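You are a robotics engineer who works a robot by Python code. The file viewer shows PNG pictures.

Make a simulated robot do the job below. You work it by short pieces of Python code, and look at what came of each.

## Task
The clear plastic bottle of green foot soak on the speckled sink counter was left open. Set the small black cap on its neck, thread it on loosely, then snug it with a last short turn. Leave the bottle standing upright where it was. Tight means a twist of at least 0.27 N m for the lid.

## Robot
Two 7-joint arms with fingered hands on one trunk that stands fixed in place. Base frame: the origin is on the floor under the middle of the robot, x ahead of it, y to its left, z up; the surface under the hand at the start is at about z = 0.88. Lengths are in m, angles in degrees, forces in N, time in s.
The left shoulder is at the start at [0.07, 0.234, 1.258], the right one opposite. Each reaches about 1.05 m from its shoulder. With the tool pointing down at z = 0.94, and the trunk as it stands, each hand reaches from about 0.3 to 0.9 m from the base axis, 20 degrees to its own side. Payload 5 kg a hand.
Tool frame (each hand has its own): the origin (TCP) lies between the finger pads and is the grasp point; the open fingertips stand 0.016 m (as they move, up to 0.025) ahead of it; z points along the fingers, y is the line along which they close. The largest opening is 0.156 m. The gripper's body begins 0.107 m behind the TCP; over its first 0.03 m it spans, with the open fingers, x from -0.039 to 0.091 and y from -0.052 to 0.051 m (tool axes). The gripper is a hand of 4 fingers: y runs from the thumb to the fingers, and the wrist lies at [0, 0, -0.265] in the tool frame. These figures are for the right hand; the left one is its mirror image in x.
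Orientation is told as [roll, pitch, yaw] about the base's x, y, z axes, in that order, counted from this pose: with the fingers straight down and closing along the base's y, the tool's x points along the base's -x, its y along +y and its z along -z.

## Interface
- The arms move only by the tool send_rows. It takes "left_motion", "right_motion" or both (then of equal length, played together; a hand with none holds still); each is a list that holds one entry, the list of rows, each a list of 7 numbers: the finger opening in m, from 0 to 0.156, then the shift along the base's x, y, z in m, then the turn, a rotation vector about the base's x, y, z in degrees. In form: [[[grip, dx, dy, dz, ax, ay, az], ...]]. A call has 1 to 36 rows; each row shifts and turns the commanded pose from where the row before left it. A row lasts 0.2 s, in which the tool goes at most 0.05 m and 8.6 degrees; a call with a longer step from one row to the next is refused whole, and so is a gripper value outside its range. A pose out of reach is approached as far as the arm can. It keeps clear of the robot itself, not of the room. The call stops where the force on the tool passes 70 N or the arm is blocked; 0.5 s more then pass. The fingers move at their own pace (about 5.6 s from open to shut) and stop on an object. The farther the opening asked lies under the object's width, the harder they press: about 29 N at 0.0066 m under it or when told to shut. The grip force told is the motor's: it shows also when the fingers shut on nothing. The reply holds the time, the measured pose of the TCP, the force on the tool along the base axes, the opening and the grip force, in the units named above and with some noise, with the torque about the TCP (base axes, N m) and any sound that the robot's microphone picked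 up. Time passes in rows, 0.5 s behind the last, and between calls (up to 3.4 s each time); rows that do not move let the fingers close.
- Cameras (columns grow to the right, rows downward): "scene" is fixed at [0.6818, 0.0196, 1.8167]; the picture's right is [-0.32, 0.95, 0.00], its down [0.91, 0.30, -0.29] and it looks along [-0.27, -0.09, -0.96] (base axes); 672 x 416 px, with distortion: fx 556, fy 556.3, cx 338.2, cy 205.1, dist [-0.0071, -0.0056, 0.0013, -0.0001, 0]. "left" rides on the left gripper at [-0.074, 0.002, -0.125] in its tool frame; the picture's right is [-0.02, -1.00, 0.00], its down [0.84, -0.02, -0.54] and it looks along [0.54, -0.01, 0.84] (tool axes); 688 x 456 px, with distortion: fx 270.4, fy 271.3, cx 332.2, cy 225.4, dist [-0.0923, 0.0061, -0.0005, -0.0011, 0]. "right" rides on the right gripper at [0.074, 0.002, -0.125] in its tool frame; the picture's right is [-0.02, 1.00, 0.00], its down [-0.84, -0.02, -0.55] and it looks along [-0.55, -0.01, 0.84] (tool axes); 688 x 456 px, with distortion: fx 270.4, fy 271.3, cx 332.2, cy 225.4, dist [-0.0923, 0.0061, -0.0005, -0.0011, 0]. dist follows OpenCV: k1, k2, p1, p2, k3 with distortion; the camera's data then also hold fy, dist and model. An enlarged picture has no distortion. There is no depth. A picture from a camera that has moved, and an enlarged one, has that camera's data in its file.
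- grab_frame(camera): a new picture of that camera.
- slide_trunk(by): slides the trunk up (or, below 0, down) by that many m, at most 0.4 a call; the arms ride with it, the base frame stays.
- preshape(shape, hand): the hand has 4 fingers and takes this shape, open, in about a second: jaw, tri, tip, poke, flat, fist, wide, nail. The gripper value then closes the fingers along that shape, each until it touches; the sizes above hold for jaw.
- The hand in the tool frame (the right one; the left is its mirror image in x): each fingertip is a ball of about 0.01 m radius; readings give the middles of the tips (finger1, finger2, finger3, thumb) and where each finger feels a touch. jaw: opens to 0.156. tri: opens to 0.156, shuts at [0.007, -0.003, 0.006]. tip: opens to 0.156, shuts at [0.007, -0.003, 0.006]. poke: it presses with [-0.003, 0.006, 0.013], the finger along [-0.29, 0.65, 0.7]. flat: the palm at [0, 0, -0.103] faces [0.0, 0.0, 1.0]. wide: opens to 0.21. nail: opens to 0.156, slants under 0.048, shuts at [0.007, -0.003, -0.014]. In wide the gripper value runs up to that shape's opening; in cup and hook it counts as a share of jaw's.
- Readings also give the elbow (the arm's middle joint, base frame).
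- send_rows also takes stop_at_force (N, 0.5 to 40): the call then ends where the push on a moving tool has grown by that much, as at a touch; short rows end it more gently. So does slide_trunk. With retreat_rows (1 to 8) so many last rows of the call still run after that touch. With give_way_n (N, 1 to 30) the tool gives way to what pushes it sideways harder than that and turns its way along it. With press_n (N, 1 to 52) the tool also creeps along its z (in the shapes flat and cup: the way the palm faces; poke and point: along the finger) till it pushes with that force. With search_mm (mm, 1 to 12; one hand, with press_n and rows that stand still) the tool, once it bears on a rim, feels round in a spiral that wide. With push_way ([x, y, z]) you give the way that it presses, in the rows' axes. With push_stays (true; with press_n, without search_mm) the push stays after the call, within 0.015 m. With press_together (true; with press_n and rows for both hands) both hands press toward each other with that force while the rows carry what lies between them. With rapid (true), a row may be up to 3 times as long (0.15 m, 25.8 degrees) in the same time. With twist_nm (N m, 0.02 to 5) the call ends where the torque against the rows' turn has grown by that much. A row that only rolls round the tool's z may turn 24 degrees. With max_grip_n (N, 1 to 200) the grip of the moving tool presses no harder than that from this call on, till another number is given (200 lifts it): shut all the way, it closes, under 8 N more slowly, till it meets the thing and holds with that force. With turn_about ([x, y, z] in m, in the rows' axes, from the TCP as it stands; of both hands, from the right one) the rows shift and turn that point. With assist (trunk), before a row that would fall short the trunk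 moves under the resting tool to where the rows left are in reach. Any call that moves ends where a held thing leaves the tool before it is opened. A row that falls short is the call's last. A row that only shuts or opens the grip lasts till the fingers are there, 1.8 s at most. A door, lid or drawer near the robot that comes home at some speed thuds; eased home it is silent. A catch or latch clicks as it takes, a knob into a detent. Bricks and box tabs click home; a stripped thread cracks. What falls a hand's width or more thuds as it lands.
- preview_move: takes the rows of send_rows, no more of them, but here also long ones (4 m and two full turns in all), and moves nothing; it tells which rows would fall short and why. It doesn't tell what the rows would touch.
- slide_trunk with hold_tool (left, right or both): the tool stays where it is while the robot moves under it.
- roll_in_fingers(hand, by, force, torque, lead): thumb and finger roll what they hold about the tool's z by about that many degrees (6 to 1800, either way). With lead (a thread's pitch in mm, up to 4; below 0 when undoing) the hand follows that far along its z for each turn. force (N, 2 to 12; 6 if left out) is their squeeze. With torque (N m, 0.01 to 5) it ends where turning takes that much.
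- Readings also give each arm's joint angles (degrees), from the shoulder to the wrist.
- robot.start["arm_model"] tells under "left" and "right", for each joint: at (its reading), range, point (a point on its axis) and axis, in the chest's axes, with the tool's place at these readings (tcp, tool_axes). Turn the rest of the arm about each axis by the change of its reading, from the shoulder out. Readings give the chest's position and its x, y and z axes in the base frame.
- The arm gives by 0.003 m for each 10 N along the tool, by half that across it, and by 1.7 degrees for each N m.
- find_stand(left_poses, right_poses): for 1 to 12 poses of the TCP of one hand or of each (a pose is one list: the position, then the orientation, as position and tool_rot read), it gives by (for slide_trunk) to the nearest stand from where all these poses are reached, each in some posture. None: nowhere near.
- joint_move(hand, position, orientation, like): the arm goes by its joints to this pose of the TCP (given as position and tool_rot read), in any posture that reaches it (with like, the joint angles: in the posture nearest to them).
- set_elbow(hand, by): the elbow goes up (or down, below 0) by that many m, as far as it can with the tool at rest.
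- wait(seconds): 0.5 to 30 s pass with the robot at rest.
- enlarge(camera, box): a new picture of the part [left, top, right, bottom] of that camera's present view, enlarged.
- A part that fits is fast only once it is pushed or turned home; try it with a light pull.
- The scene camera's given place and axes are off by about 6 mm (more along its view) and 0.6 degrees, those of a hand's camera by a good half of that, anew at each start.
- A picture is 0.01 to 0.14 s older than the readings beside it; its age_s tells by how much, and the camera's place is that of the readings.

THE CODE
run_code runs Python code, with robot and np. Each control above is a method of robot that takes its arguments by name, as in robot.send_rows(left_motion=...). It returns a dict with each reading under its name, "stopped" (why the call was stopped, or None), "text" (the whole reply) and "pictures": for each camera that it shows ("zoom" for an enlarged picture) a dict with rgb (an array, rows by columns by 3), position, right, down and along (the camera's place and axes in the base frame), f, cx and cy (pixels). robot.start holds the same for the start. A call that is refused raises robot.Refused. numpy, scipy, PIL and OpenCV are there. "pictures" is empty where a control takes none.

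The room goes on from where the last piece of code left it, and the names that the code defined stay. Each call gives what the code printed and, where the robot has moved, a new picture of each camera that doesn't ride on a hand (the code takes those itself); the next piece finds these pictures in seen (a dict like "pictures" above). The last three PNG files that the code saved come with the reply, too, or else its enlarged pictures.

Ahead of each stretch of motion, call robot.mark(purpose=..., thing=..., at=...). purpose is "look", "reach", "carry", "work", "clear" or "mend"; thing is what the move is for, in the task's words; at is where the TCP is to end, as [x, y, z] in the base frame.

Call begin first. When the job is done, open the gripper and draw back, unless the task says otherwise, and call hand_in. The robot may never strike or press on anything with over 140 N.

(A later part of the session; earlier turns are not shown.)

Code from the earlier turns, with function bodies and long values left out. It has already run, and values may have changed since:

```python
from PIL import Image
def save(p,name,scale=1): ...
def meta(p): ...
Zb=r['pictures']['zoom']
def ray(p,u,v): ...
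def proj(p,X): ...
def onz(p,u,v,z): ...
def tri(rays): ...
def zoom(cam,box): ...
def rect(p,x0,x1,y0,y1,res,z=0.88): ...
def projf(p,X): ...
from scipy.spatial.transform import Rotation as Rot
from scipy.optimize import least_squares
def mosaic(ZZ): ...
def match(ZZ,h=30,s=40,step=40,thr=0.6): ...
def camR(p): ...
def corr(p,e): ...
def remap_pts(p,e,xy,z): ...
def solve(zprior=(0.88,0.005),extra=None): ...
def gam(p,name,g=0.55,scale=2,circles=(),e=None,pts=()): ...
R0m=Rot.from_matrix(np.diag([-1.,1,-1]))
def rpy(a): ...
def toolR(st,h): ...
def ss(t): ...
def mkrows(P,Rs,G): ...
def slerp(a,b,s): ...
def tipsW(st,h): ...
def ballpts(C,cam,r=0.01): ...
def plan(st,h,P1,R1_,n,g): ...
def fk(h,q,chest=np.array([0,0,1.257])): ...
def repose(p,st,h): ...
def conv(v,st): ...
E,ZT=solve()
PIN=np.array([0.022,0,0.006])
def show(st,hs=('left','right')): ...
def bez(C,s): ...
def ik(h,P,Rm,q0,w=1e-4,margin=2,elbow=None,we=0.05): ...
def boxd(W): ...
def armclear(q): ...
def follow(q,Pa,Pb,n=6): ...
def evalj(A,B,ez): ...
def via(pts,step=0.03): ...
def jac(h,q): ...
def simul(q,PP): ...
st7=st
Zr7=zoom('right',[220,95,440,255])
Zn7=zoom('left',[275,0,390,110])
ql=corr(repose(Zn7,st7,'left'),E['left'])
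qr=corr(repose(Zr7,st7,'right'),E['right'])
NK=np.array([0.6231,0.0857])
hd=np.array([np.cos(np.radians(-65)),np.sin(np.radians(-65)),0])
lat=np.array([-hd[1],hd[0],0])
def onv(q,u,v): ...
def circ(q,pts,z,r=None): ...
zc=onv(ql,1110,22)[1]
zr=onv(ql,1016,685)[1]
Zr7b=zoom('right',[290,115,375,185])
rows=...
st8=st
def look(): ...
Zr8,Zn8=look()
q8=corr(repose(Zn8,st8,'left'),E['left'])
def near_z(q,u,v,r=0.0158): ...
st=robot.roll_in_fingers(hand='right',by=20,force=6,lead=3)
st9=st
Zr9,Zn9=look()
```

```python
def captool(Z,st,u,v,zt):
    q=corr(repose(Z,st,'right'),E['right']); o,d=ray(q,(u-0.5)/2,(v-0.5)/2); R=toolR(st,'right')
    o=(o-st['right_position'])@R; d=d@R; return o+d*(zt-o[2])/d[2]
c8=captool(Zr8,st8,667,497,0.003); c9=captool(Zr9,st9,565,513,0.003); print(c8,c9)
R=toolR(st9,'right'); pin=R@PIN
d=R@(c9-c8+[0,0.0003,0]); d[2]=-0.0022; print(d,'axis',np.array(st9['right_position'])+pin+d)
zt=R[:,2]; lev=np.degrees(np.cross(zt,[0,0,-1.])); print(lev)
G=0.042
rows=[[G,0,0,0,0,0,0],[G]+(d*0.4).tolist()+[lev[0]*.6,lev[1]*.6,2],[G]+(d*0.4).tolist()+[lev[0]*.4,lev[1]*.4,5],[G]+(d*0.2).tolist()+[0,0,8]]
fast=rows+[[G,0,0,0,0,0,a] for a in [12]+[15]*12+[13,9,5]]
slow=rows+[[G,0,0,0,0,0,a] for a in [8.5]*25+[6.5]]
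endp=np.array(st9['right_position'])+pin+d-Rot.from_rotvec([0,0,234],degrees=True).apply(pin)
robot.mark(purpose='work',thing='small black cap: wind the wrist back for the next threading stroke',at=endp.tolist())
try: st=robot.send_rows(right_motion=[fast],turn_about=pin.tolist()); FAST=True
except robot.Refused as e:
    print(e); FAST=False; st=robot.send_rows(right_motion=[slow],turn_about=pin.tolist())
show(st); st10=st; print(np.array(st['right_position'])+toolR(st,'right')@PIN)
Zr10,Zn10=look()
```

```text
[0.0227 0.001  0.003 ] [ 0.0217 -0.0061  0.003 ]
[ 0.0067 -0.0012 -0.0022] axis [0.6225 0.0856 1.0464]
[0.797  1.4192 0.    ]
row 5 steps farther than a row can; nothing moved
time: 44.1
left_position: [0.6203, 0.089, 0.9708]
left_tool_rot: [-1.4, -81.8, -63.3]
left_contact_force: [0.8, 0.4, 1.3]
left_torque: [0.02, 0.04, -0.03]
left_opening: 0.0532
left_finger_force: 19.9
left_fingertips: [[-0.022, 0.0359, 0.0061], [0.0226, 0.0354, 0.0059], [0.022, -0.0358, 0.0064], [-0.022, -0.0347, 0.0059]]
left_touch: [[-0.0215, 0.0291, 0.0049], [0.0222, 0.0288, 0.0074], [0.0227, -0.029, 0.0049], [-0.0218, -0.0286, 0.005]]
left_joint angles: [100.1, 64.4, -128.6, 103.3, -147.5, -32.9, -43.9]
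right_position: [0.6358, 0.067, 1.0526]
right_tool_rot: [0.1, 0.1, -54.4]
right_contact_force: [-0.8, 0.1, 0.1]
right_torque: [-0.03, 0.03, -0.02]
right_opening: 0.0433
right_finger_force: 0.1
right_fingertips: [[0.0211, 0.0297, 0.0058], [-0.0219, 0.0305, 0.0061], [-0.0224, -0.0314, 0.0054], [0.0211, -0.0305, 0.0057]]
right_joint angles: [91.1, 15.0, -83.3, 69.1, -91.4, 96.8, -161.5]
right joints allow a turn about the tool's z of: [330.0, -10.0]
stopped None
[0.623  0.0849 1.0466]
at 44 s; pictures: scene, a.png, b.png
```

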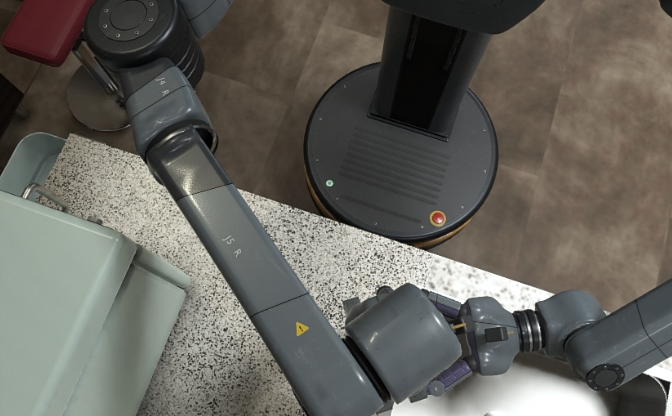

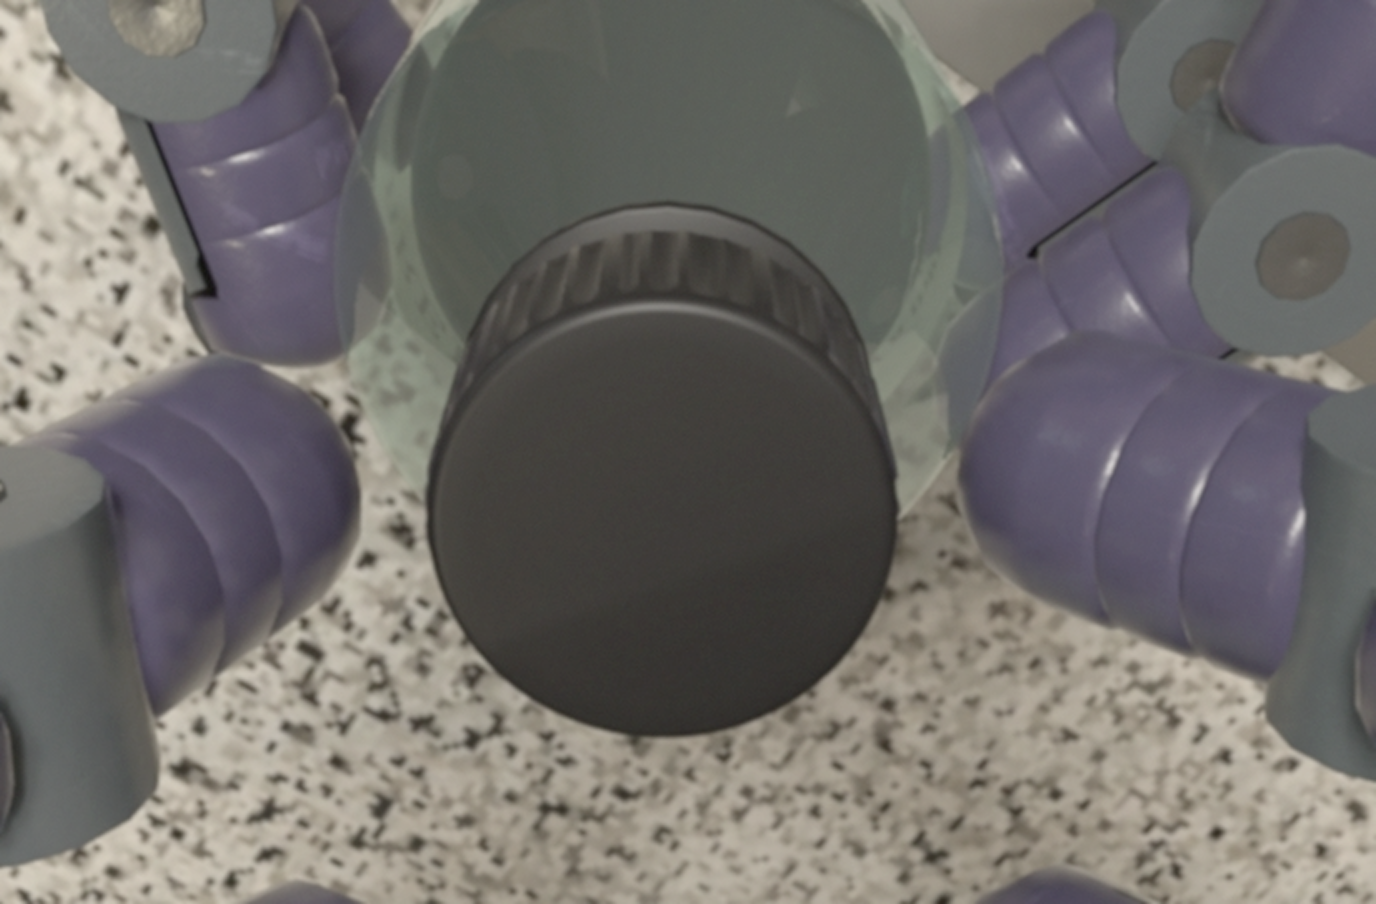

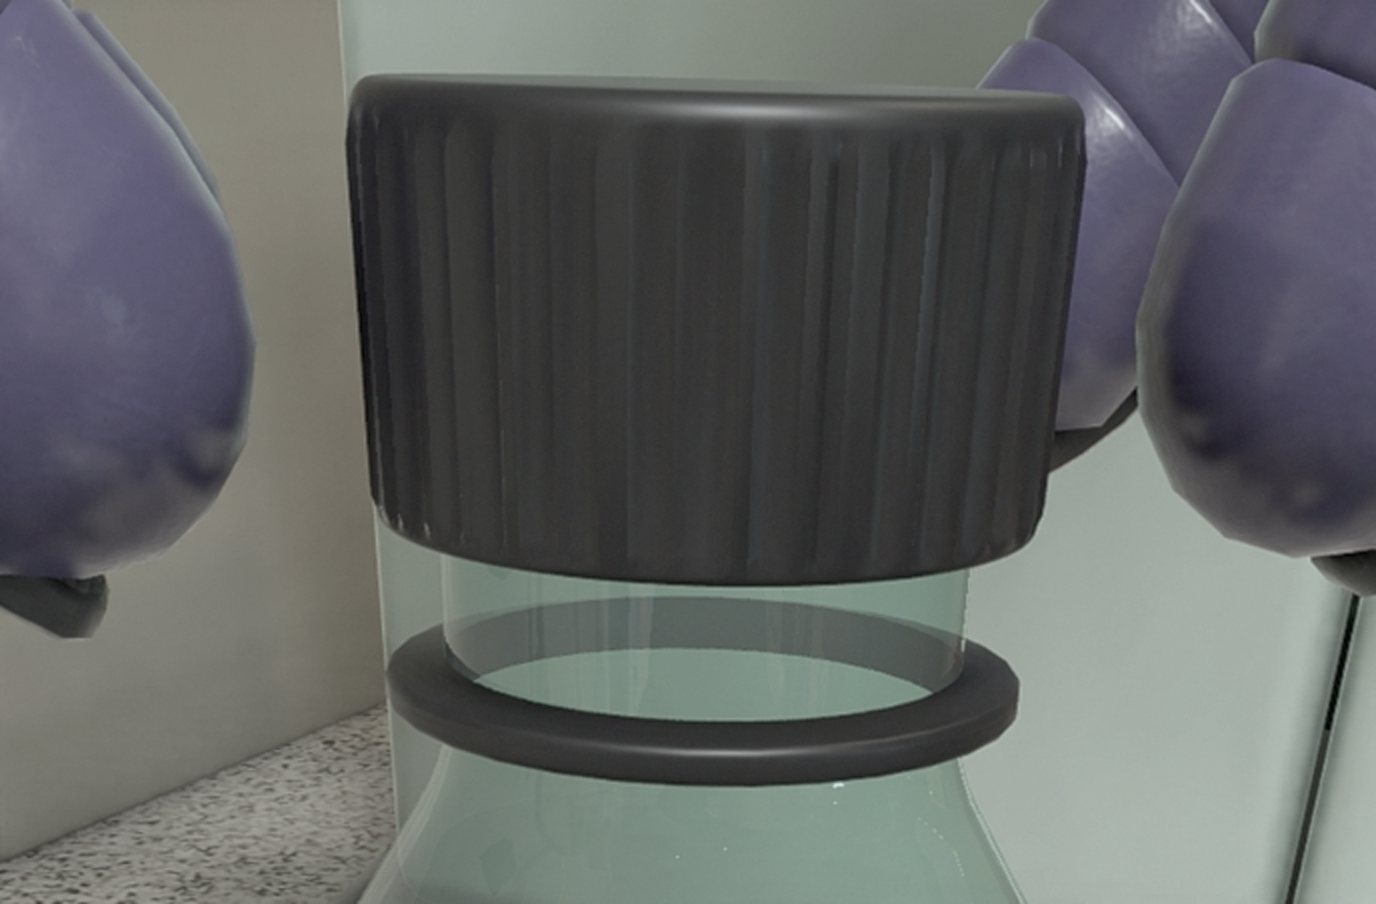

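```python
c10=captool(Zr10,st10,662,516,0.0008); print(c10)
piv=np.array([0.022,0,0.006])
pin=toolR(st10,'right')@piv
ang=[4,7]+[8.5]*33
rows=[[0.0,0,0,0,0,0,0]]+[[0.0,0,0,-0.003*a/360,0,0,-a] for a in ang]
endp=np.array(st10['right_position'])+pin-Rot.from_rotvec([0,0,-sum(ang)],degrees=True).apply(pin)-[0,0,0.0024]
robot.mark(purpose='work',thing='small black cap: thread it on loosely',at=endp.tolist())
st=robot.send_rows(right_motion=[rows],turn_about=pin.tolist(),max_grip_n=12,twist_nm=0.12)
show(st); st11=st; print(np.array(st['right_position'])+toolR(st,'right')@PIN)
Zr11,Zn11=look()
```

```text
[0.0223 0.0007 0.0008]
time: 52.9
left_position: [0.6211, 0.0885, 0.9703]
left_tool_rot: [-3.0, -81.8, -62.3]
left_contact_force: [0.9, -0.7, 2.1]
left_torque: [-0.02, 0.04, -0.04]
left_opening: 0.0533
left_finger_force: 20.0
left_fingertips: [[-0.022, 0.0359, 0.0061], [0.0226, 0.0354, 0.0059], [0.0226, -0.0352, 0.0048], [-0.022, -0.0347, 0.0059]]
left_touch: [[-0.0223, 0.0303, 0.0045], [0.022, 0.0293, 0.0065], [0.0221, -0.0291, 0.0049], [-0.0218, -0.0284, 0.0044]]
left_joint angles: [100.3, 64.1, -128.8, 102.9, -147.9, -33.6, -43.1]
right_position: [0.6331, 0.1063, 1.0492]
right_tool_rot: [0.3, -0.1, 63.2]
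right_contact_force: [-0.4, -0.6, 0.3]
right_torque: [-0.01, -0.04, 0.08]
right_opening: 0.0181
right_finger_force: 11.8
right_fingertips: [[0.0215, 0.0211, 0.0058], [-0.0223, 0.0062, 0.006], [-0.0221, -0.0069, 0.0056], [0.0224, -0.0231, 0.006]]
right_touch: [[0.0221, 0.0143, 0.0062], -, -, [0.0213, -0.0153, 0.0064]]
right_joint angles: [90.3, 9.6, -82.3, 64.8, -92.8, 97.1, 82.0]
right joints allow a turn about the tool's z of: [90.0, -250.0]
stopped in row 32 (right hand): the torque grew by the amount asked; the commanded pose is now the measured one
stopped stopped in row 32 (right hand): the torque grew by the amount asked; the commanded pose is now the measured one
[0.6232 0.0867 1.0432]
at 53 s; pictures: scene, a.png, b.png
```

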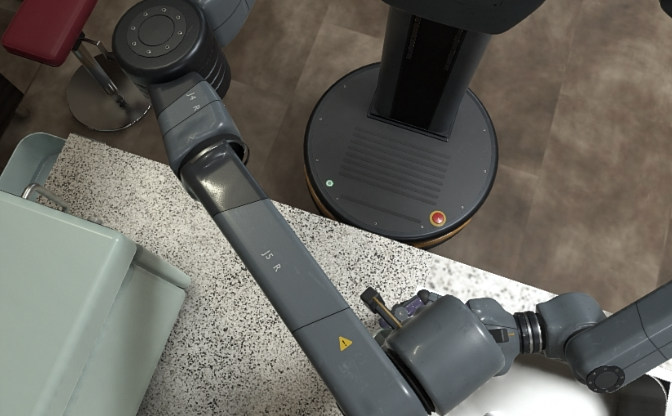

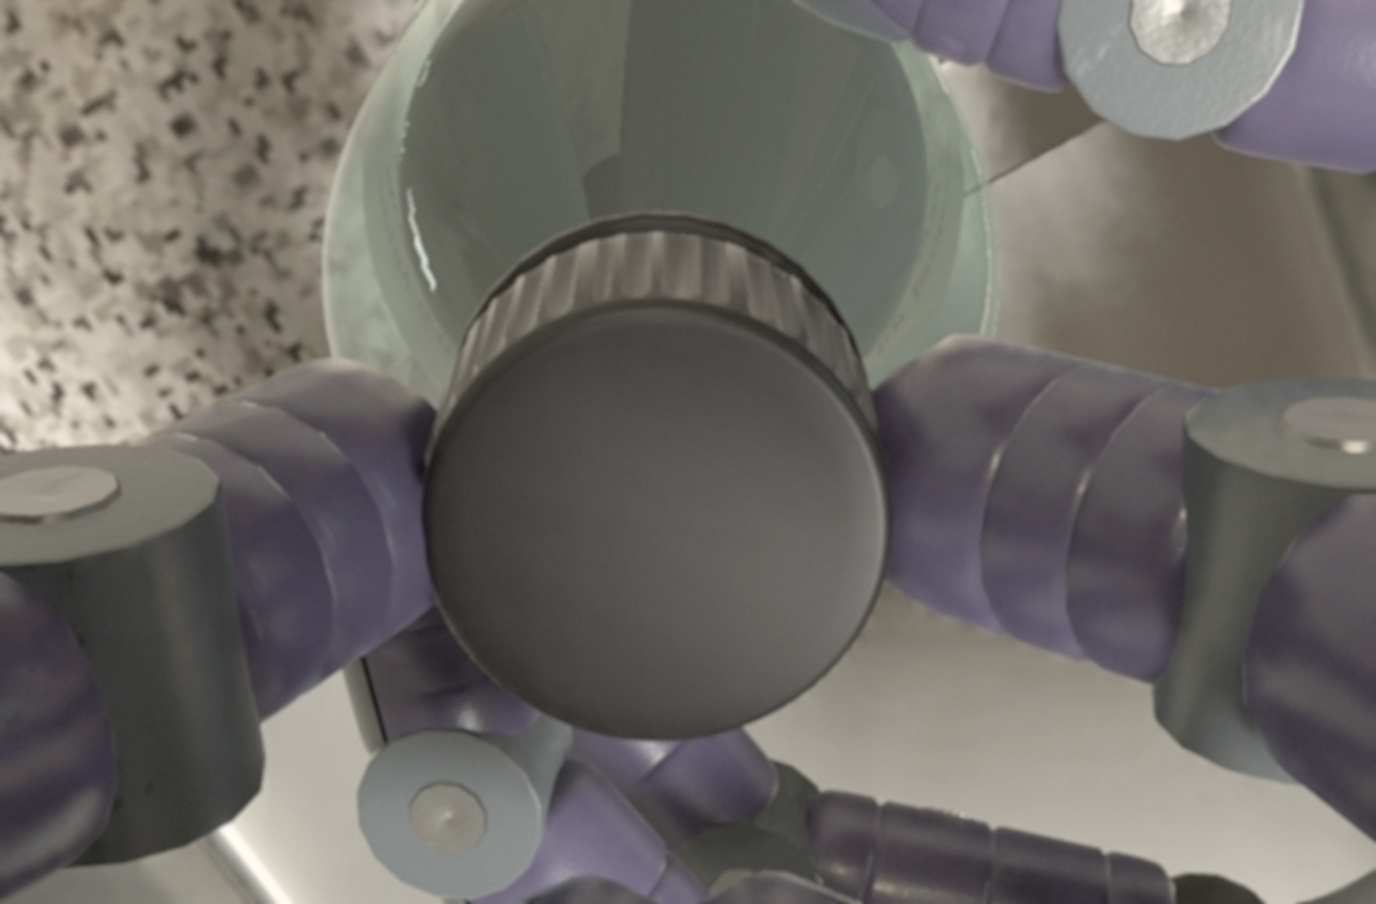

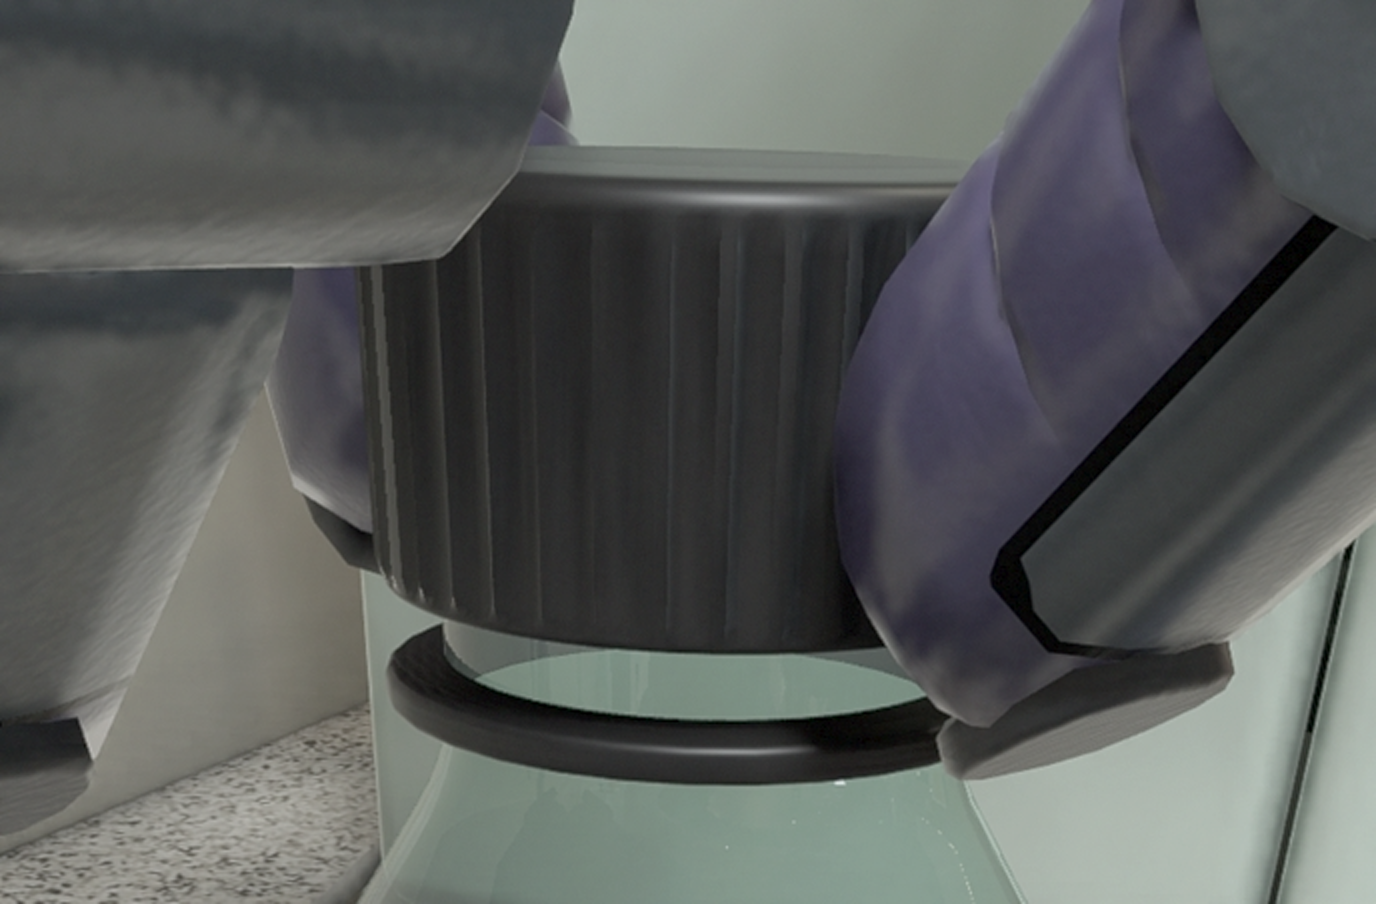

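```python
Lab11=zoom('left',[250,230,420,350])
pin=toolR(st11,'right')@np.array([0.022,-0.0003,0.006])
ang=[3.0]*26
rows=[[0.0,0,0,0,0,0,0]]*2+[[0.0,0,0,-0.0035*a/360,0,0,-a] for a in ang]
endp=np.array(st11['right_position'])+pin-Rot.from_rotvec([0,0,-35],degrees=True).apply(pin)
robot.mark(purpose='work',thing='small black cap: snug it with a last short turn',at=endp.tolist())
st=robot.send_rows(right_motion=[rows],turn_about=pin.tolist(),max_grip_n=24,twist_nm=0.30)
show(st); st12=st; print(np.array(st['right_position'])+toolR(st,'right')@PIN)
def axtorque(st):
    ax=np.array(st['right_position'])+toolR(st,'right')@PIN
    return [round(float(st[h+'_torque'][2]+np.cross(np.array(st[h+'_position'])-ax,st[h+'_contact_force'])[2]),3) for h in ('right','left')]
print(axtorque(st11),axtorque(st))
Zr12,Zn12=look(); Lab12=zoom('left',[250,230,420,350]); Image.fromarray(np.hstack([Lab11['rgb'],Lab12['rgb']])).save('c.png')
```

```text
time: 55.1
left_position: [0.6209, 0.0886, 0.9703]
left_tool_rot: [-2.7, -81.7, -63.5]
left_contact_force: [1.1, 0.1, 1.2]
left_torque: [0.0, 0.01, -0.31]
left_opening: 0.0533
left_finger_force: 20.2
left_fingertips: [[-0.022, 0.0359, 0.0061], [0.0226, 0.0354, 0.0059], [0.0226, -0.0352, 0.0048], [-0.022, -0.0347, 0.0059]]
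left_touch: [[-0.0223, 0.0304, 0.0052], [0.0211, 0.0286, 0.0057], [0.0222, -0.029, 0.0043], [-0.0221, -0.0277, 0.0058]]
left_joint angles: [100.7, 63.6, -129.3, 102.3, -148.8, -34.6, -42.2]
right_position: [0.6356, 0.1036, 1.0487]
right_tool_rot: [0.2, -0.4, 52.6]
right_contact_force: [-0.7, 0.1, -0.4]
right_torque: [0.05, 0.03, 0.29]
right_opening: 0.0172
right_finger_force: 23.6
right_fingertips: [[0.0221, 0.0209, 0.0053], [-0.0216, 0.0056, 0.0061], [-0.0224, -0.0059, 0.0059], [0.0219, -0.0223, 0.0045]]
right_touch: [[0.0206, 0.0155, 0.0058], -, -, [0.0214, -0.0165, 0.0051]]
right_joint angles: [90.3, 9.8, -82.2, 64.7, -93.0, 96.9, 92.0]
right joints allow a turn about the tool's z of: [80.0, -260.0]
stopped in row 7 (right hand): the torque grew by the amount asked; the commanded pose is now the measured one
stopped stopped in row 7 (right hand): the torque grew by the amount asked; the commanded pose is now the measured one
[0.6222 0.0862 1.0425]
[0.082, -0.04] [0.304, -0.313]
at 55 s; pictures: scene, a.png, b.png, c.png
```

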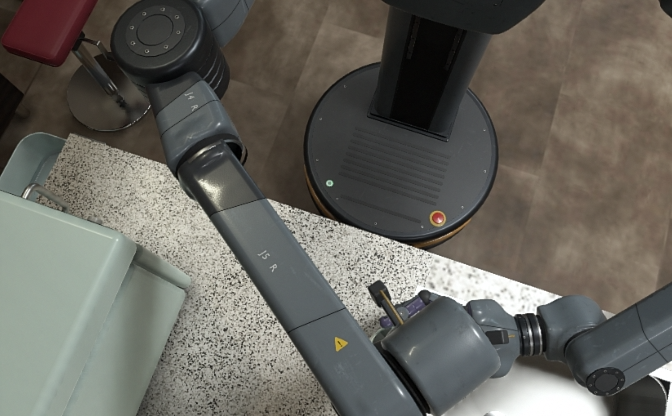

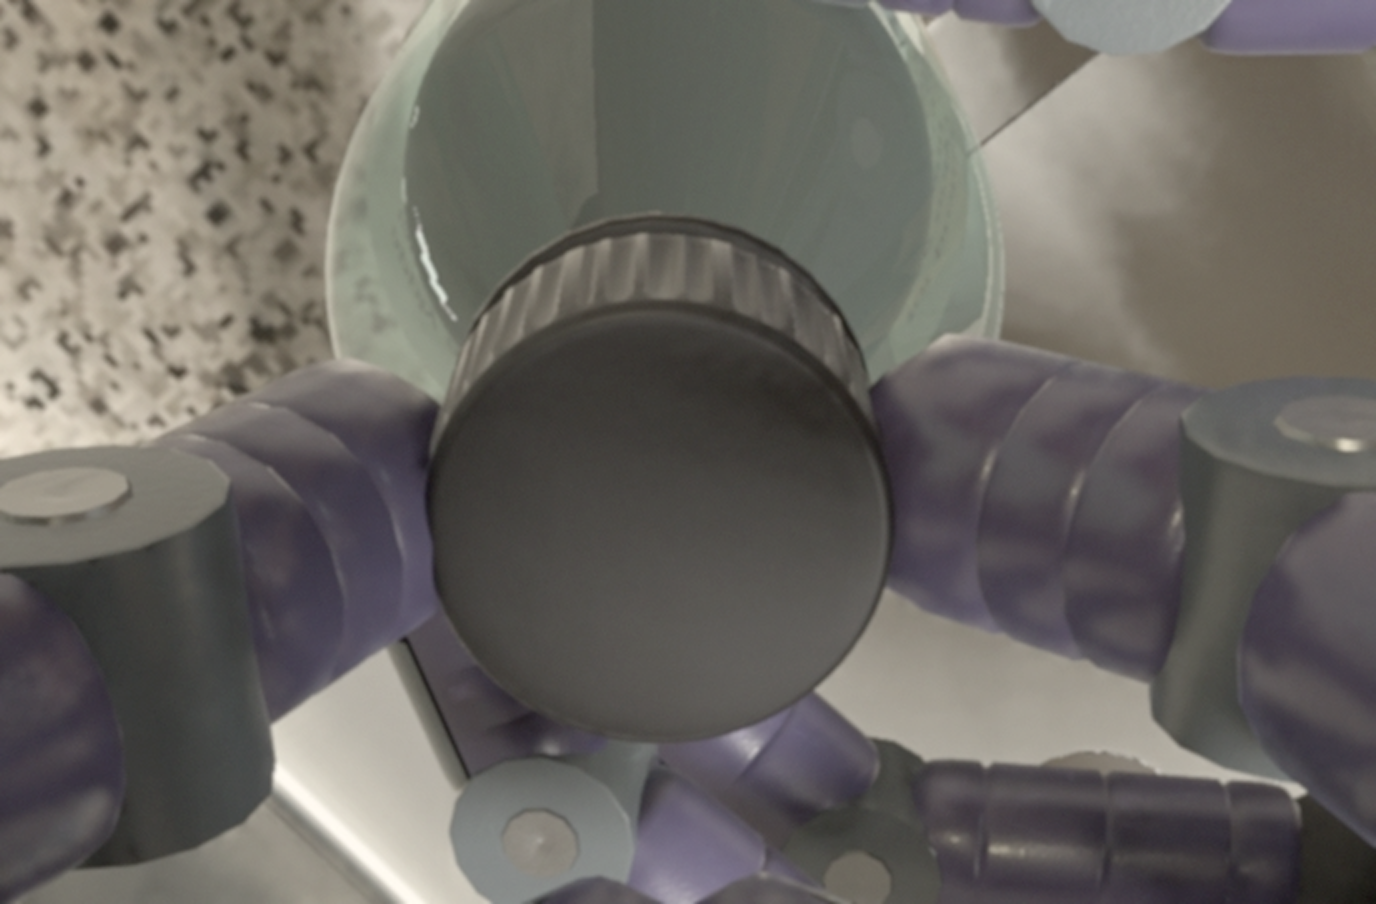

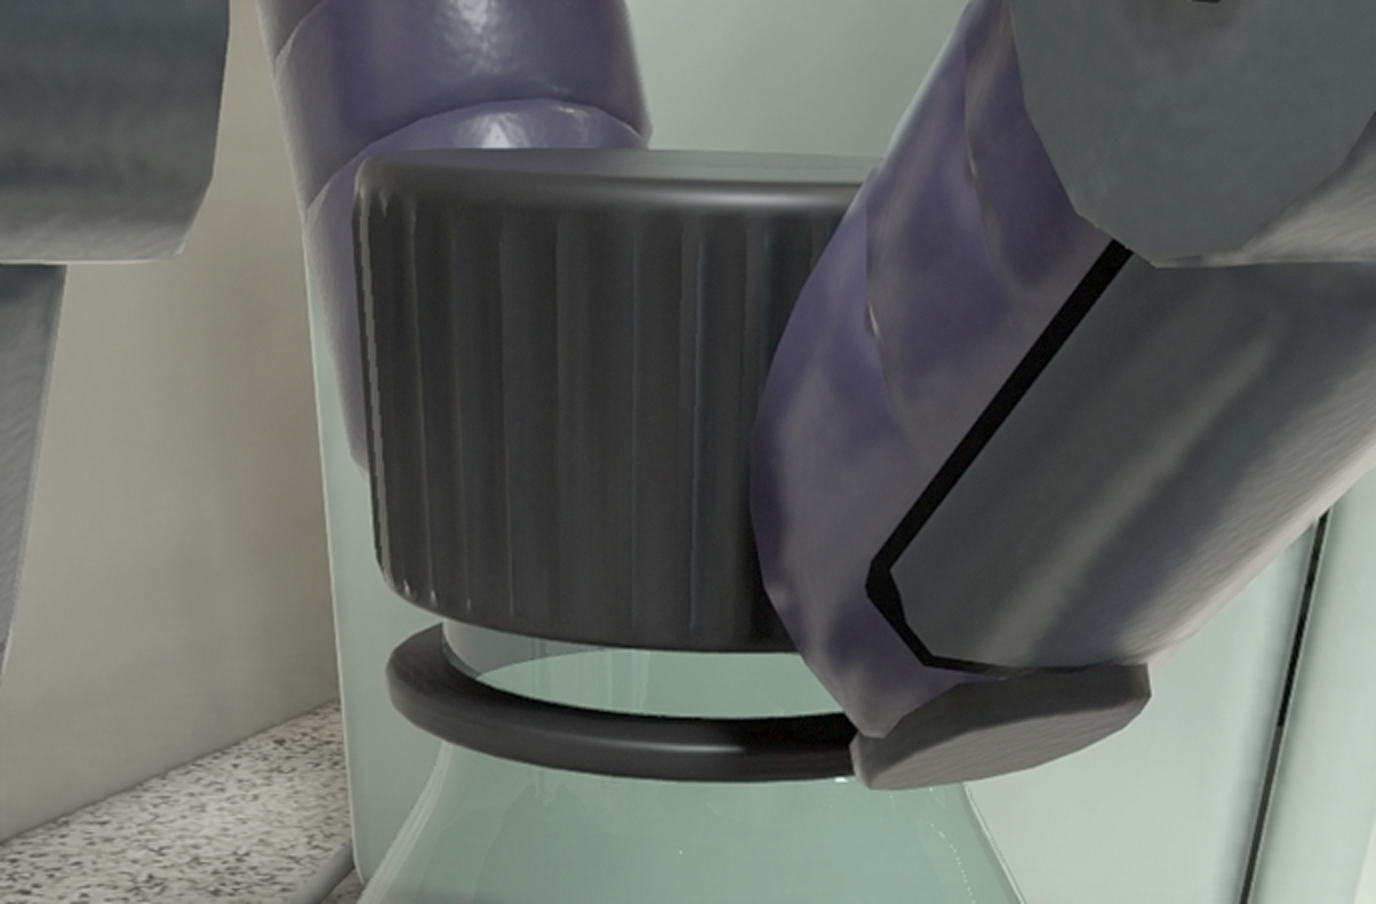

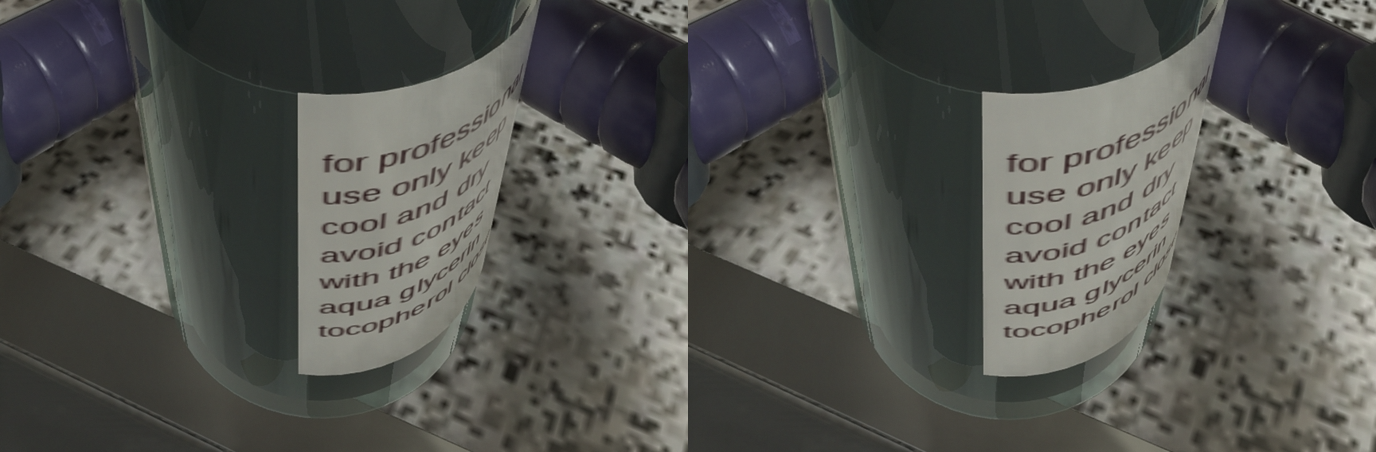

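```python
pin=toolR(st12,'right')@np.array([0.022,-0.0003,0.006])
rows=[[0.0,0,0,0,0,0,-1.2]]*3
endp=np.array(st12['right_position'])+pin-Rot.from_rotvec([0,0,-3.6],degrees=True).apply(pin)
robot.mark(purpose='work',thing='small black cap: snug it with a last short turn',at=endp.tolist())
st=robot.send_rows(right_motion=[rows],turn_about=pin.tolist(),twist_nm=0.15)
show(st); st13=st; print(axtorque(st))
Zr13,Zn13=look()
```

```text
time: 56.2
left_position: [0.6208, 0.0886, 0.9703]
left_tool_rot: [-2.2, -81.7, -64.1]
left_contact_force: [0.3, -0.6, 1.8]
left_torque: [0.03, -0.03, -0.41]
left_opening: 0.0533
left_finger_force: 20.2
left_fingertips: [[-0.022, 0.0359, 0.0061], [0.0226, 0.0354, 0.0059], [0.0226, -0.0352, 0.0048], [-0.022, -0.0347, 0.0059]]
left_touch: [[-0.0227, 0.0309, 0.0064], [0.0214, 0.029, 0.0066], [0.0222, -0.0291, 0.0049], [-0.0218, -0.0277, 0.0046]]
left_joint angles: [100.7, 63.6, -129.2, 102.2, -148.8, -34.7, -42.2]
right_position: [0.6366, 0.1014, 1.0492]
right_tool_rot: [0.2, -0.3, 49.3]
right_contact_force: [-0.6, 0.5, 0.0]
right_torque: [0.0, 0.01, 0.39]
right_opening: 0.0172
right_finger_force: 24.0
right_fingertips: [[0.0221, 0.0209, 0.0053], [-0.0216, 0.0056, 0.0061], [-0.0224, -0.0059, 0.0059], [0.0208, -0.0212, 0.0056]]
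right_touch: [[0.0202, 0.0146, 0.0062], -, -, [0.0214, -0.017, 0.0047]]
right_joint angles: [90.2, 9.9, -82.2, 64.6, -92.9, 96.9, 95.2]
right joints allow a turn about the tool's z of: [70.0, -260.0]
stopped None
[0.407, -0.41]
at 56 s; pictures: scene, a.png, b.png
```

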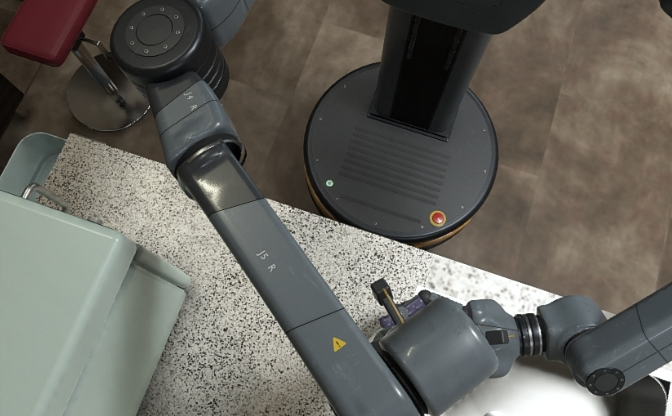

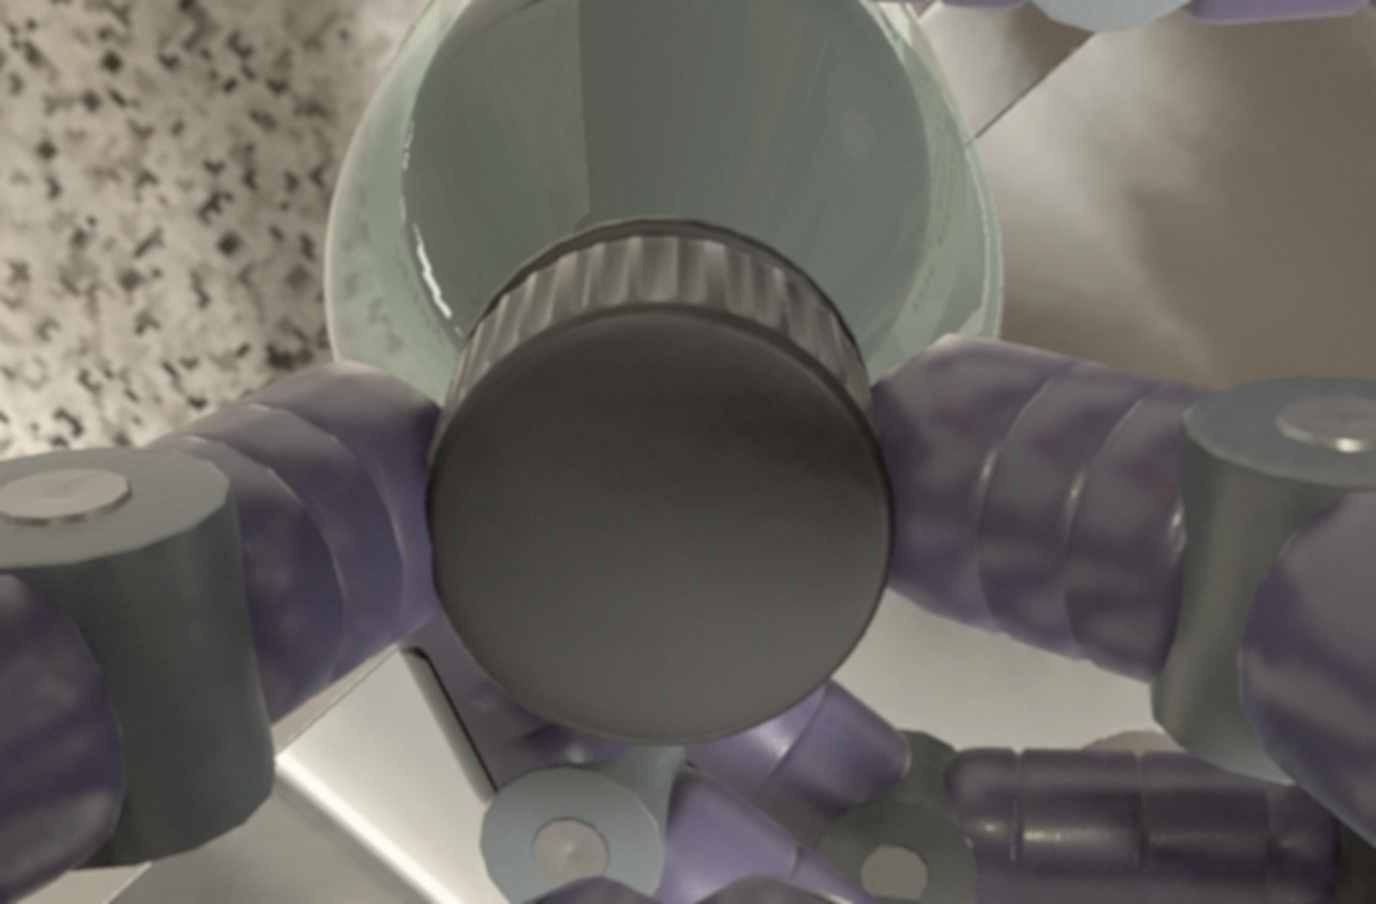

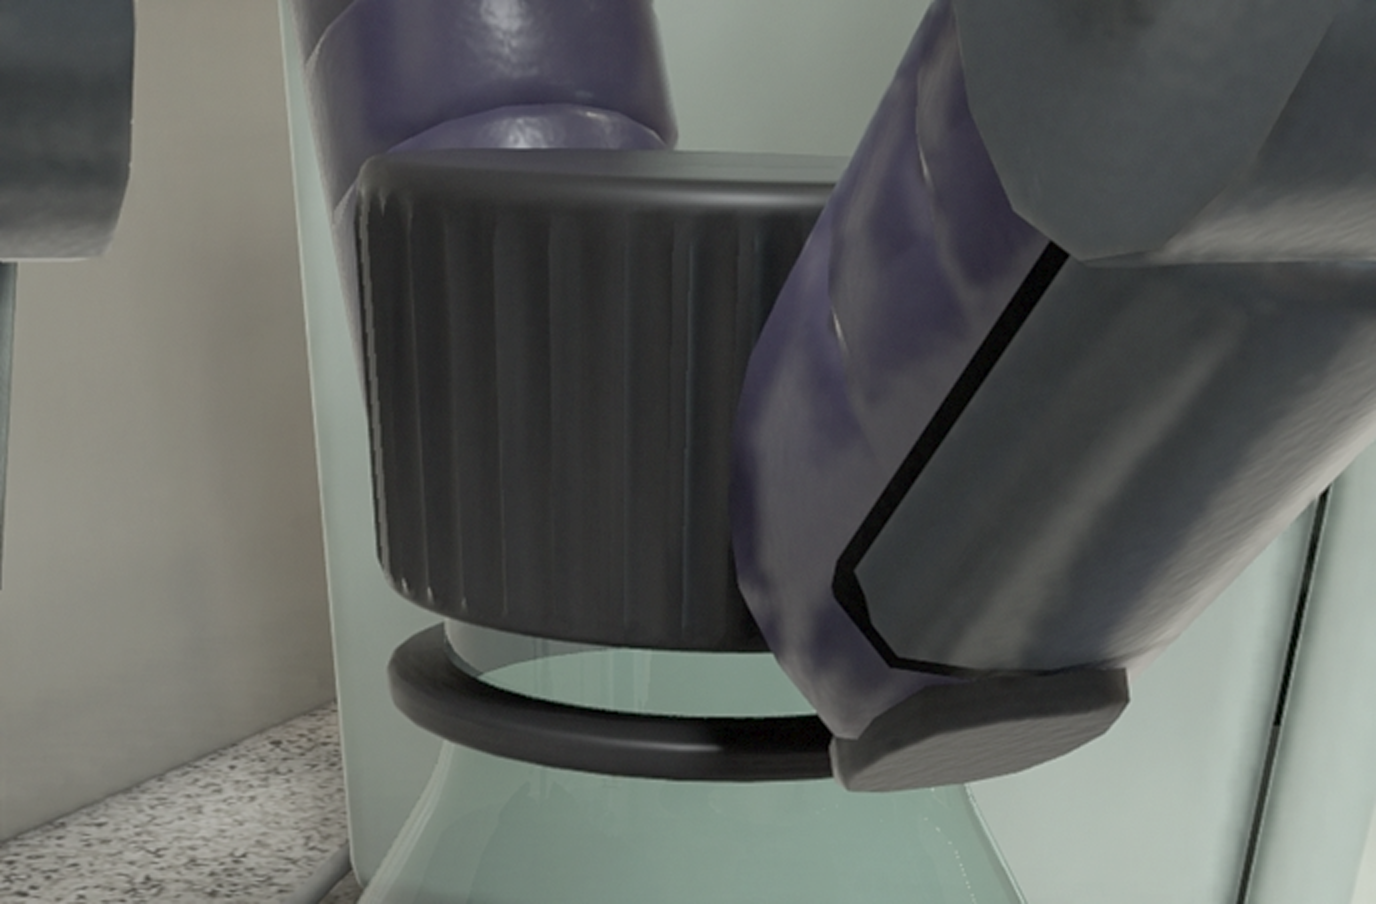

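```python
pR=np.array(st13['right_position']); pL=np.array(st13['left_position']); aL=toolR(st13,'left')[:,2]
n=12; t=np.linspace(0,1,n+1)
eR=np.array([0.54,-0.05,1.16]); eL=pL-0.14*aL+[0,0,0.015]
PR=bez([pR,pR+[0,0,0.07],eR+[0.04,0.07,0],eR],ss(t)); PL=bez([pL,pL-0.07*aL,eL],ss(t))
I=[Rot.identity()]*(n+1)
rowsR=mkrows(PR,I,[0.08]*n); rowsL=mkrows(PL,I,[0.11]*n)
pv=robot.preview_move(left_motion=[rowsL],right_motion=[rowsR])['text']; print(pv)
if pv.startswith('every row'):
    robot.mark(purpose='clear',thing='small black cap',at=pR.tolist())
    st=robot.send_rows(right_motion=[[[0.044,0,0,0,0,0,0]]]); show(st); st14=st
    Zr14,Zn14=look()
    if 'right_touch' not in st and st['right_opening']>0.04:
        robot.mark(purpose='clear',thing='bottle of foot soak and its cap',at=eR.tolist())
        st=robot.send_rows(left_motion=[[[0.084,0,0,0,0,0,0]]]); show(st,('left',))
        if st['left_opening']>0.078:
            st=robot.send_rows(left_motion=[rowsL],right_motion=[rowsR]); show(st); st15=st
            L15=robot.grab_frame(camera='left')['pictures']['left']; gam(L15,'a.png',0.8,2)
            Zb15=zoom('scene',[348,308,428,388]); Image.fromarray(np.hstack([Zb['rgb'],Zb15['rgb']])).save('c.png')
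```

```text
left hand would fall short: row 9, 10, 11 (row 9: joint 3, 5 at its end (1 is at the shoulder); short by 0.012 m and 0.0 degrees; another posture of the arm reaches the last pose; with assist the robot looks for a place from which the rows are in reach)
left fingertips at the last pose, as now bent (base frame): [[0.602, 0.222, 1.026], [0.599, 0.228, 0.983], [0.534, 0.2, 0.983], [0.537, 0.193, 1.027]]
right fingertips at the last pose, as now bent (base frame): [[0.51, -0.052, 1.154], [0.55, -0.029, 1.154], [0.559, -0.037, 1.154], [0.543, -0.08, 1.155]]
at 56 s; pictures: scene
```

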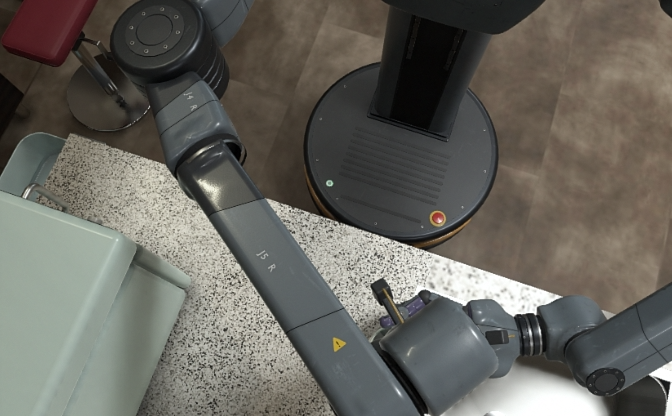

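```python
RL0=rpy(st13['left_tool_rot']); yL=toolR(st13,'left')[:,1]
def retreat(e,tilt):
    e=np.array(e); PL=bez([pL,pL-0.07*aL,e],ss(t))
    Rs=[Rot.from_rotvec(yL*np.radians(tilt)*k)*RL0 for k in ss(t)]
    cl=min(np.linalg.norm((P+(R*R0m).apply([[sx*0.022,sy*0.052,0.006] for sx in(-1,1) for sy in (-1,1)]))[:,:2]-[0.6228,0.085],axis=1).min()-0.04 for P,R in zip(PL,Rs))
    rows=mkrows(PL,Rs,[0.11]*n)
    print(e,tilt,round(cl,4),robot.preview_move(left_motion=[rows],right_motion=[rowsR])['text'].split('left fingertips')[0][:90].strip())
    return rows
for e in ([0.59,0.21,0.99],[0.60,0.21,1.02],[0.58,0.21,1.03],[0.61,0.20,1.0],[0.58,0.19,1.0]):
    for tilt in (0,10): retreat(e,tilt)
```

```text
[0.59 0.21 0.99] 0 0.0115 every row is in reach
[0.59 0.21 0.99] 10 0.0115 left hand would fall short: row 8, 9, 10, 11 (row 8: joint 3, 5 at its end (1 is at the sh
[0.6  0.21 1.02] 0 0.0115 left hand would fall short: row 11 (row 11: joint 3, 5 at its end (1 is at the shoulder);
[0.6  0.21 1.02] 10 0.0115 left hand would fall short: row 7, 8, 9, 10, 11 (row 7: joint 3, 5 at its end (1 is at the
[0.58 0.21 1.03] 0 0.0115 left hand would fall short: row 9, 10, 11 (row 9: joint 3, 5 at its end (1 is at the shoul
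[0.58 0.21 1.03] 10 0.0115 left hand would fall short: row 7, 8, 9, 10, 11 (row 7: joint 3, 5 at its end (1 is at the
[0.61 0.2  1.  ] 0 0.0115 every row is in reach
[0.61 0.2  1.  ] 10 0.0115 left hand would fall short: row 8, 9, 10, 11 (row 8: joint 3, 5 at its end (1 is at the sh
[0.58 0.19 1.  ] 0 0.0115 left hand would fall short: row 12 (row 12: joint 3, 5 at its end (1 is at the shoulder);
[0.58 0.19 1.  ] 10 0.0115 left hand would fall short: row 7, 8, 9, 10, 11 (row 7: joint 3, 5 at its end (1 is at the
at 56 s; pictures: scene
```

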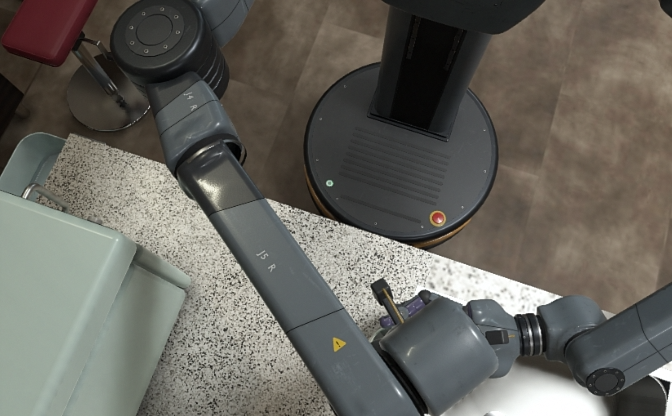

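```python
rowsL=retreat([0.595,0.215,0.98],0)
pv=robot.preview_move(left_motion=[rowsL],right_motion=[rowsR])['text']
if pv.startswith('every row'):
    robot.mark(purpose='clear',thing='small black cap',at=pR.tolist())
    st=robot.send_rows(right_motion=[[[0.044,0,0,0,0,0,0]]]); show(st); st14=st
    Zr14,Zn14=look()
    if st['right_finger_force']<1 and st['right_opening']>0.04:
        robot.mark(purpose='clear',thing='bottle of foot soak and its cap',at=eR.tolist())
        st=robot.send_rows(left_motion=[[[0.084,0,0,0,0,0,0]]]); show(st,('left',))
        if st['left_opening']>0.078:
            st=robot.send_rows(left_motion=[rowsL],right_motion=[rowsR]); show(st); st15=st
            L15=robot.grab_frame(camera='left')['pictures']['left']; gam(L15,'a.png',0.8,2)
            Zb15=zoom('scene',[348,308,428,388]); Image.fromarray(np.hstack([Zb['rgb'],Zb15['rgb']])).save('c.png')
```

```text
[0.595 0.215 0.98 ] 0 0.0115 every row is in reach
time: 57.6
left_position: [0.621, 0.0884, 0.9702]
left_tool_rot: [-2.6, -81.7, -63.1]
left_contact_force: [0.2, 0.1, 0.8]
left_mean force: [-0.05, -0.13, 1.1]
left_torque: [0.03, -0.03, 0.01]
left_opening: 0.0533
left_finger_force: 20.1
left_fingertips: [[-0.022, 0.0359, 0.0061], [0.0226, 0.0354, 0.0059], [0.0226, -0.0352, 0.0048], [-0.022, -0.0347, 0.0059]]
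left_touch: [[-0.0222, 0.0301, 0.004], [0.0218, 0.0291, 0.0066], [0.0223, -0.0288, 0.0048], [-0.0224, -0.0277, 0.0053]]
left_joint angles: [100.5, 63.9, -129.0, 102.6, -148.3, -34.0, -42.7]
right_position: [0.6367, 0.101, 1.0492]
right_tool_rot: [0.3, -0.1, 48.7]
right_contact_force: [0.1, 0.4, 0.2]
right_mean force: [0.14, 0.19, 0.16]
right_torque: [-0.04, 0.01, -0.01]
right_opening: 0.044
right_finger_force: 0.0
right_fingertips: [[0.0216, 0.0315, 0.0056], [-0.0219, 0.0311, 0.0058], [-0.0219, -0.0319, 0.0064], [0.0221, -0.0319, 0.0058]]
right_joint angles: [90.2, 9.9, -82.2, 64.7, -93.0, 96.9, 95.9]
right joints allow a turn about the tool's z of: [70.0, -260.0]
stopped None
time: 58.9
left_position: [0.6211, 0.0886, 0.97]
left_tool_rot: [-2.7, -81.7, -62.8]
left_contact_force: [-0.1, 0.2, 0.4]
left_mean force: [0.08, -0.05, 0.67]
left_torque: [0.02, 0.03, -0.01]
left_opening: 0.0824
left_finger_force: 0.3
left_fingertips: [[-0.0216, 0.0507, 0.0053], [0.0223, 0.0506, 0.0062], [0.0224, -0.0507, 0.0063], [-0.0216, -0.0514, 0.0062]]
left_joint angles: [100.4, 63.9, -129.0, 102.6, -148.3, -34.0, -42.8]
left joints allow a turn about the tool's z of: [140.0, -220.0]
stopped None
time: 61.6
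left_position: [0.5945, 0.2148, 0.9793]
left_tool_rot: [-2.9, -81.6, -62.7]
left_contact_force: [-0.3, -0.3, 1.4]
left_torque: [0.02, 0.01, -0.02]
left_opening: 0.1035
left_finger_force: 0.0
left_fingertips: [[-0.0224, 0.064, 0.006], [0.0218, 0.0645, 0.0062], [0.022, -0.0643, 0.0062], [-0.022, -0.0638, 0.0059]]
left_joint angles: [113.1, 78.8, -139.5, 102.8, -165.0, -44.9, -30.1]
right_position: [0.5406, -0.0496, 1.1603]
right_tool_rot: [0.1, -0.5, 48.7]
right_contact_force: [0.3, -0.3, -0.3]
right_torque: [-0.02, -0.06, -0.01]
right_opening: 0.079
right_finger_force: 0.0
right_fingertips: [[0.0222, 0.0492, 0.0057], [-0.0217, 0.0491, 0.0066], [-0.0213, -0.0486, 0.0059], [0.0221, -0.0488, 0.0067]]
right_joint angles: [100.9, 37.6, -81.8, 95.2, -79.7, 103.3, 100.9]
left joints allow a turn about the tool's z of: [140.0, -200.0]
right joints allow a turn about the tool's z of: [70.0, -270.0]
stopped None
at 62 s; pictures: scene, b.png, a.png, c.png
```

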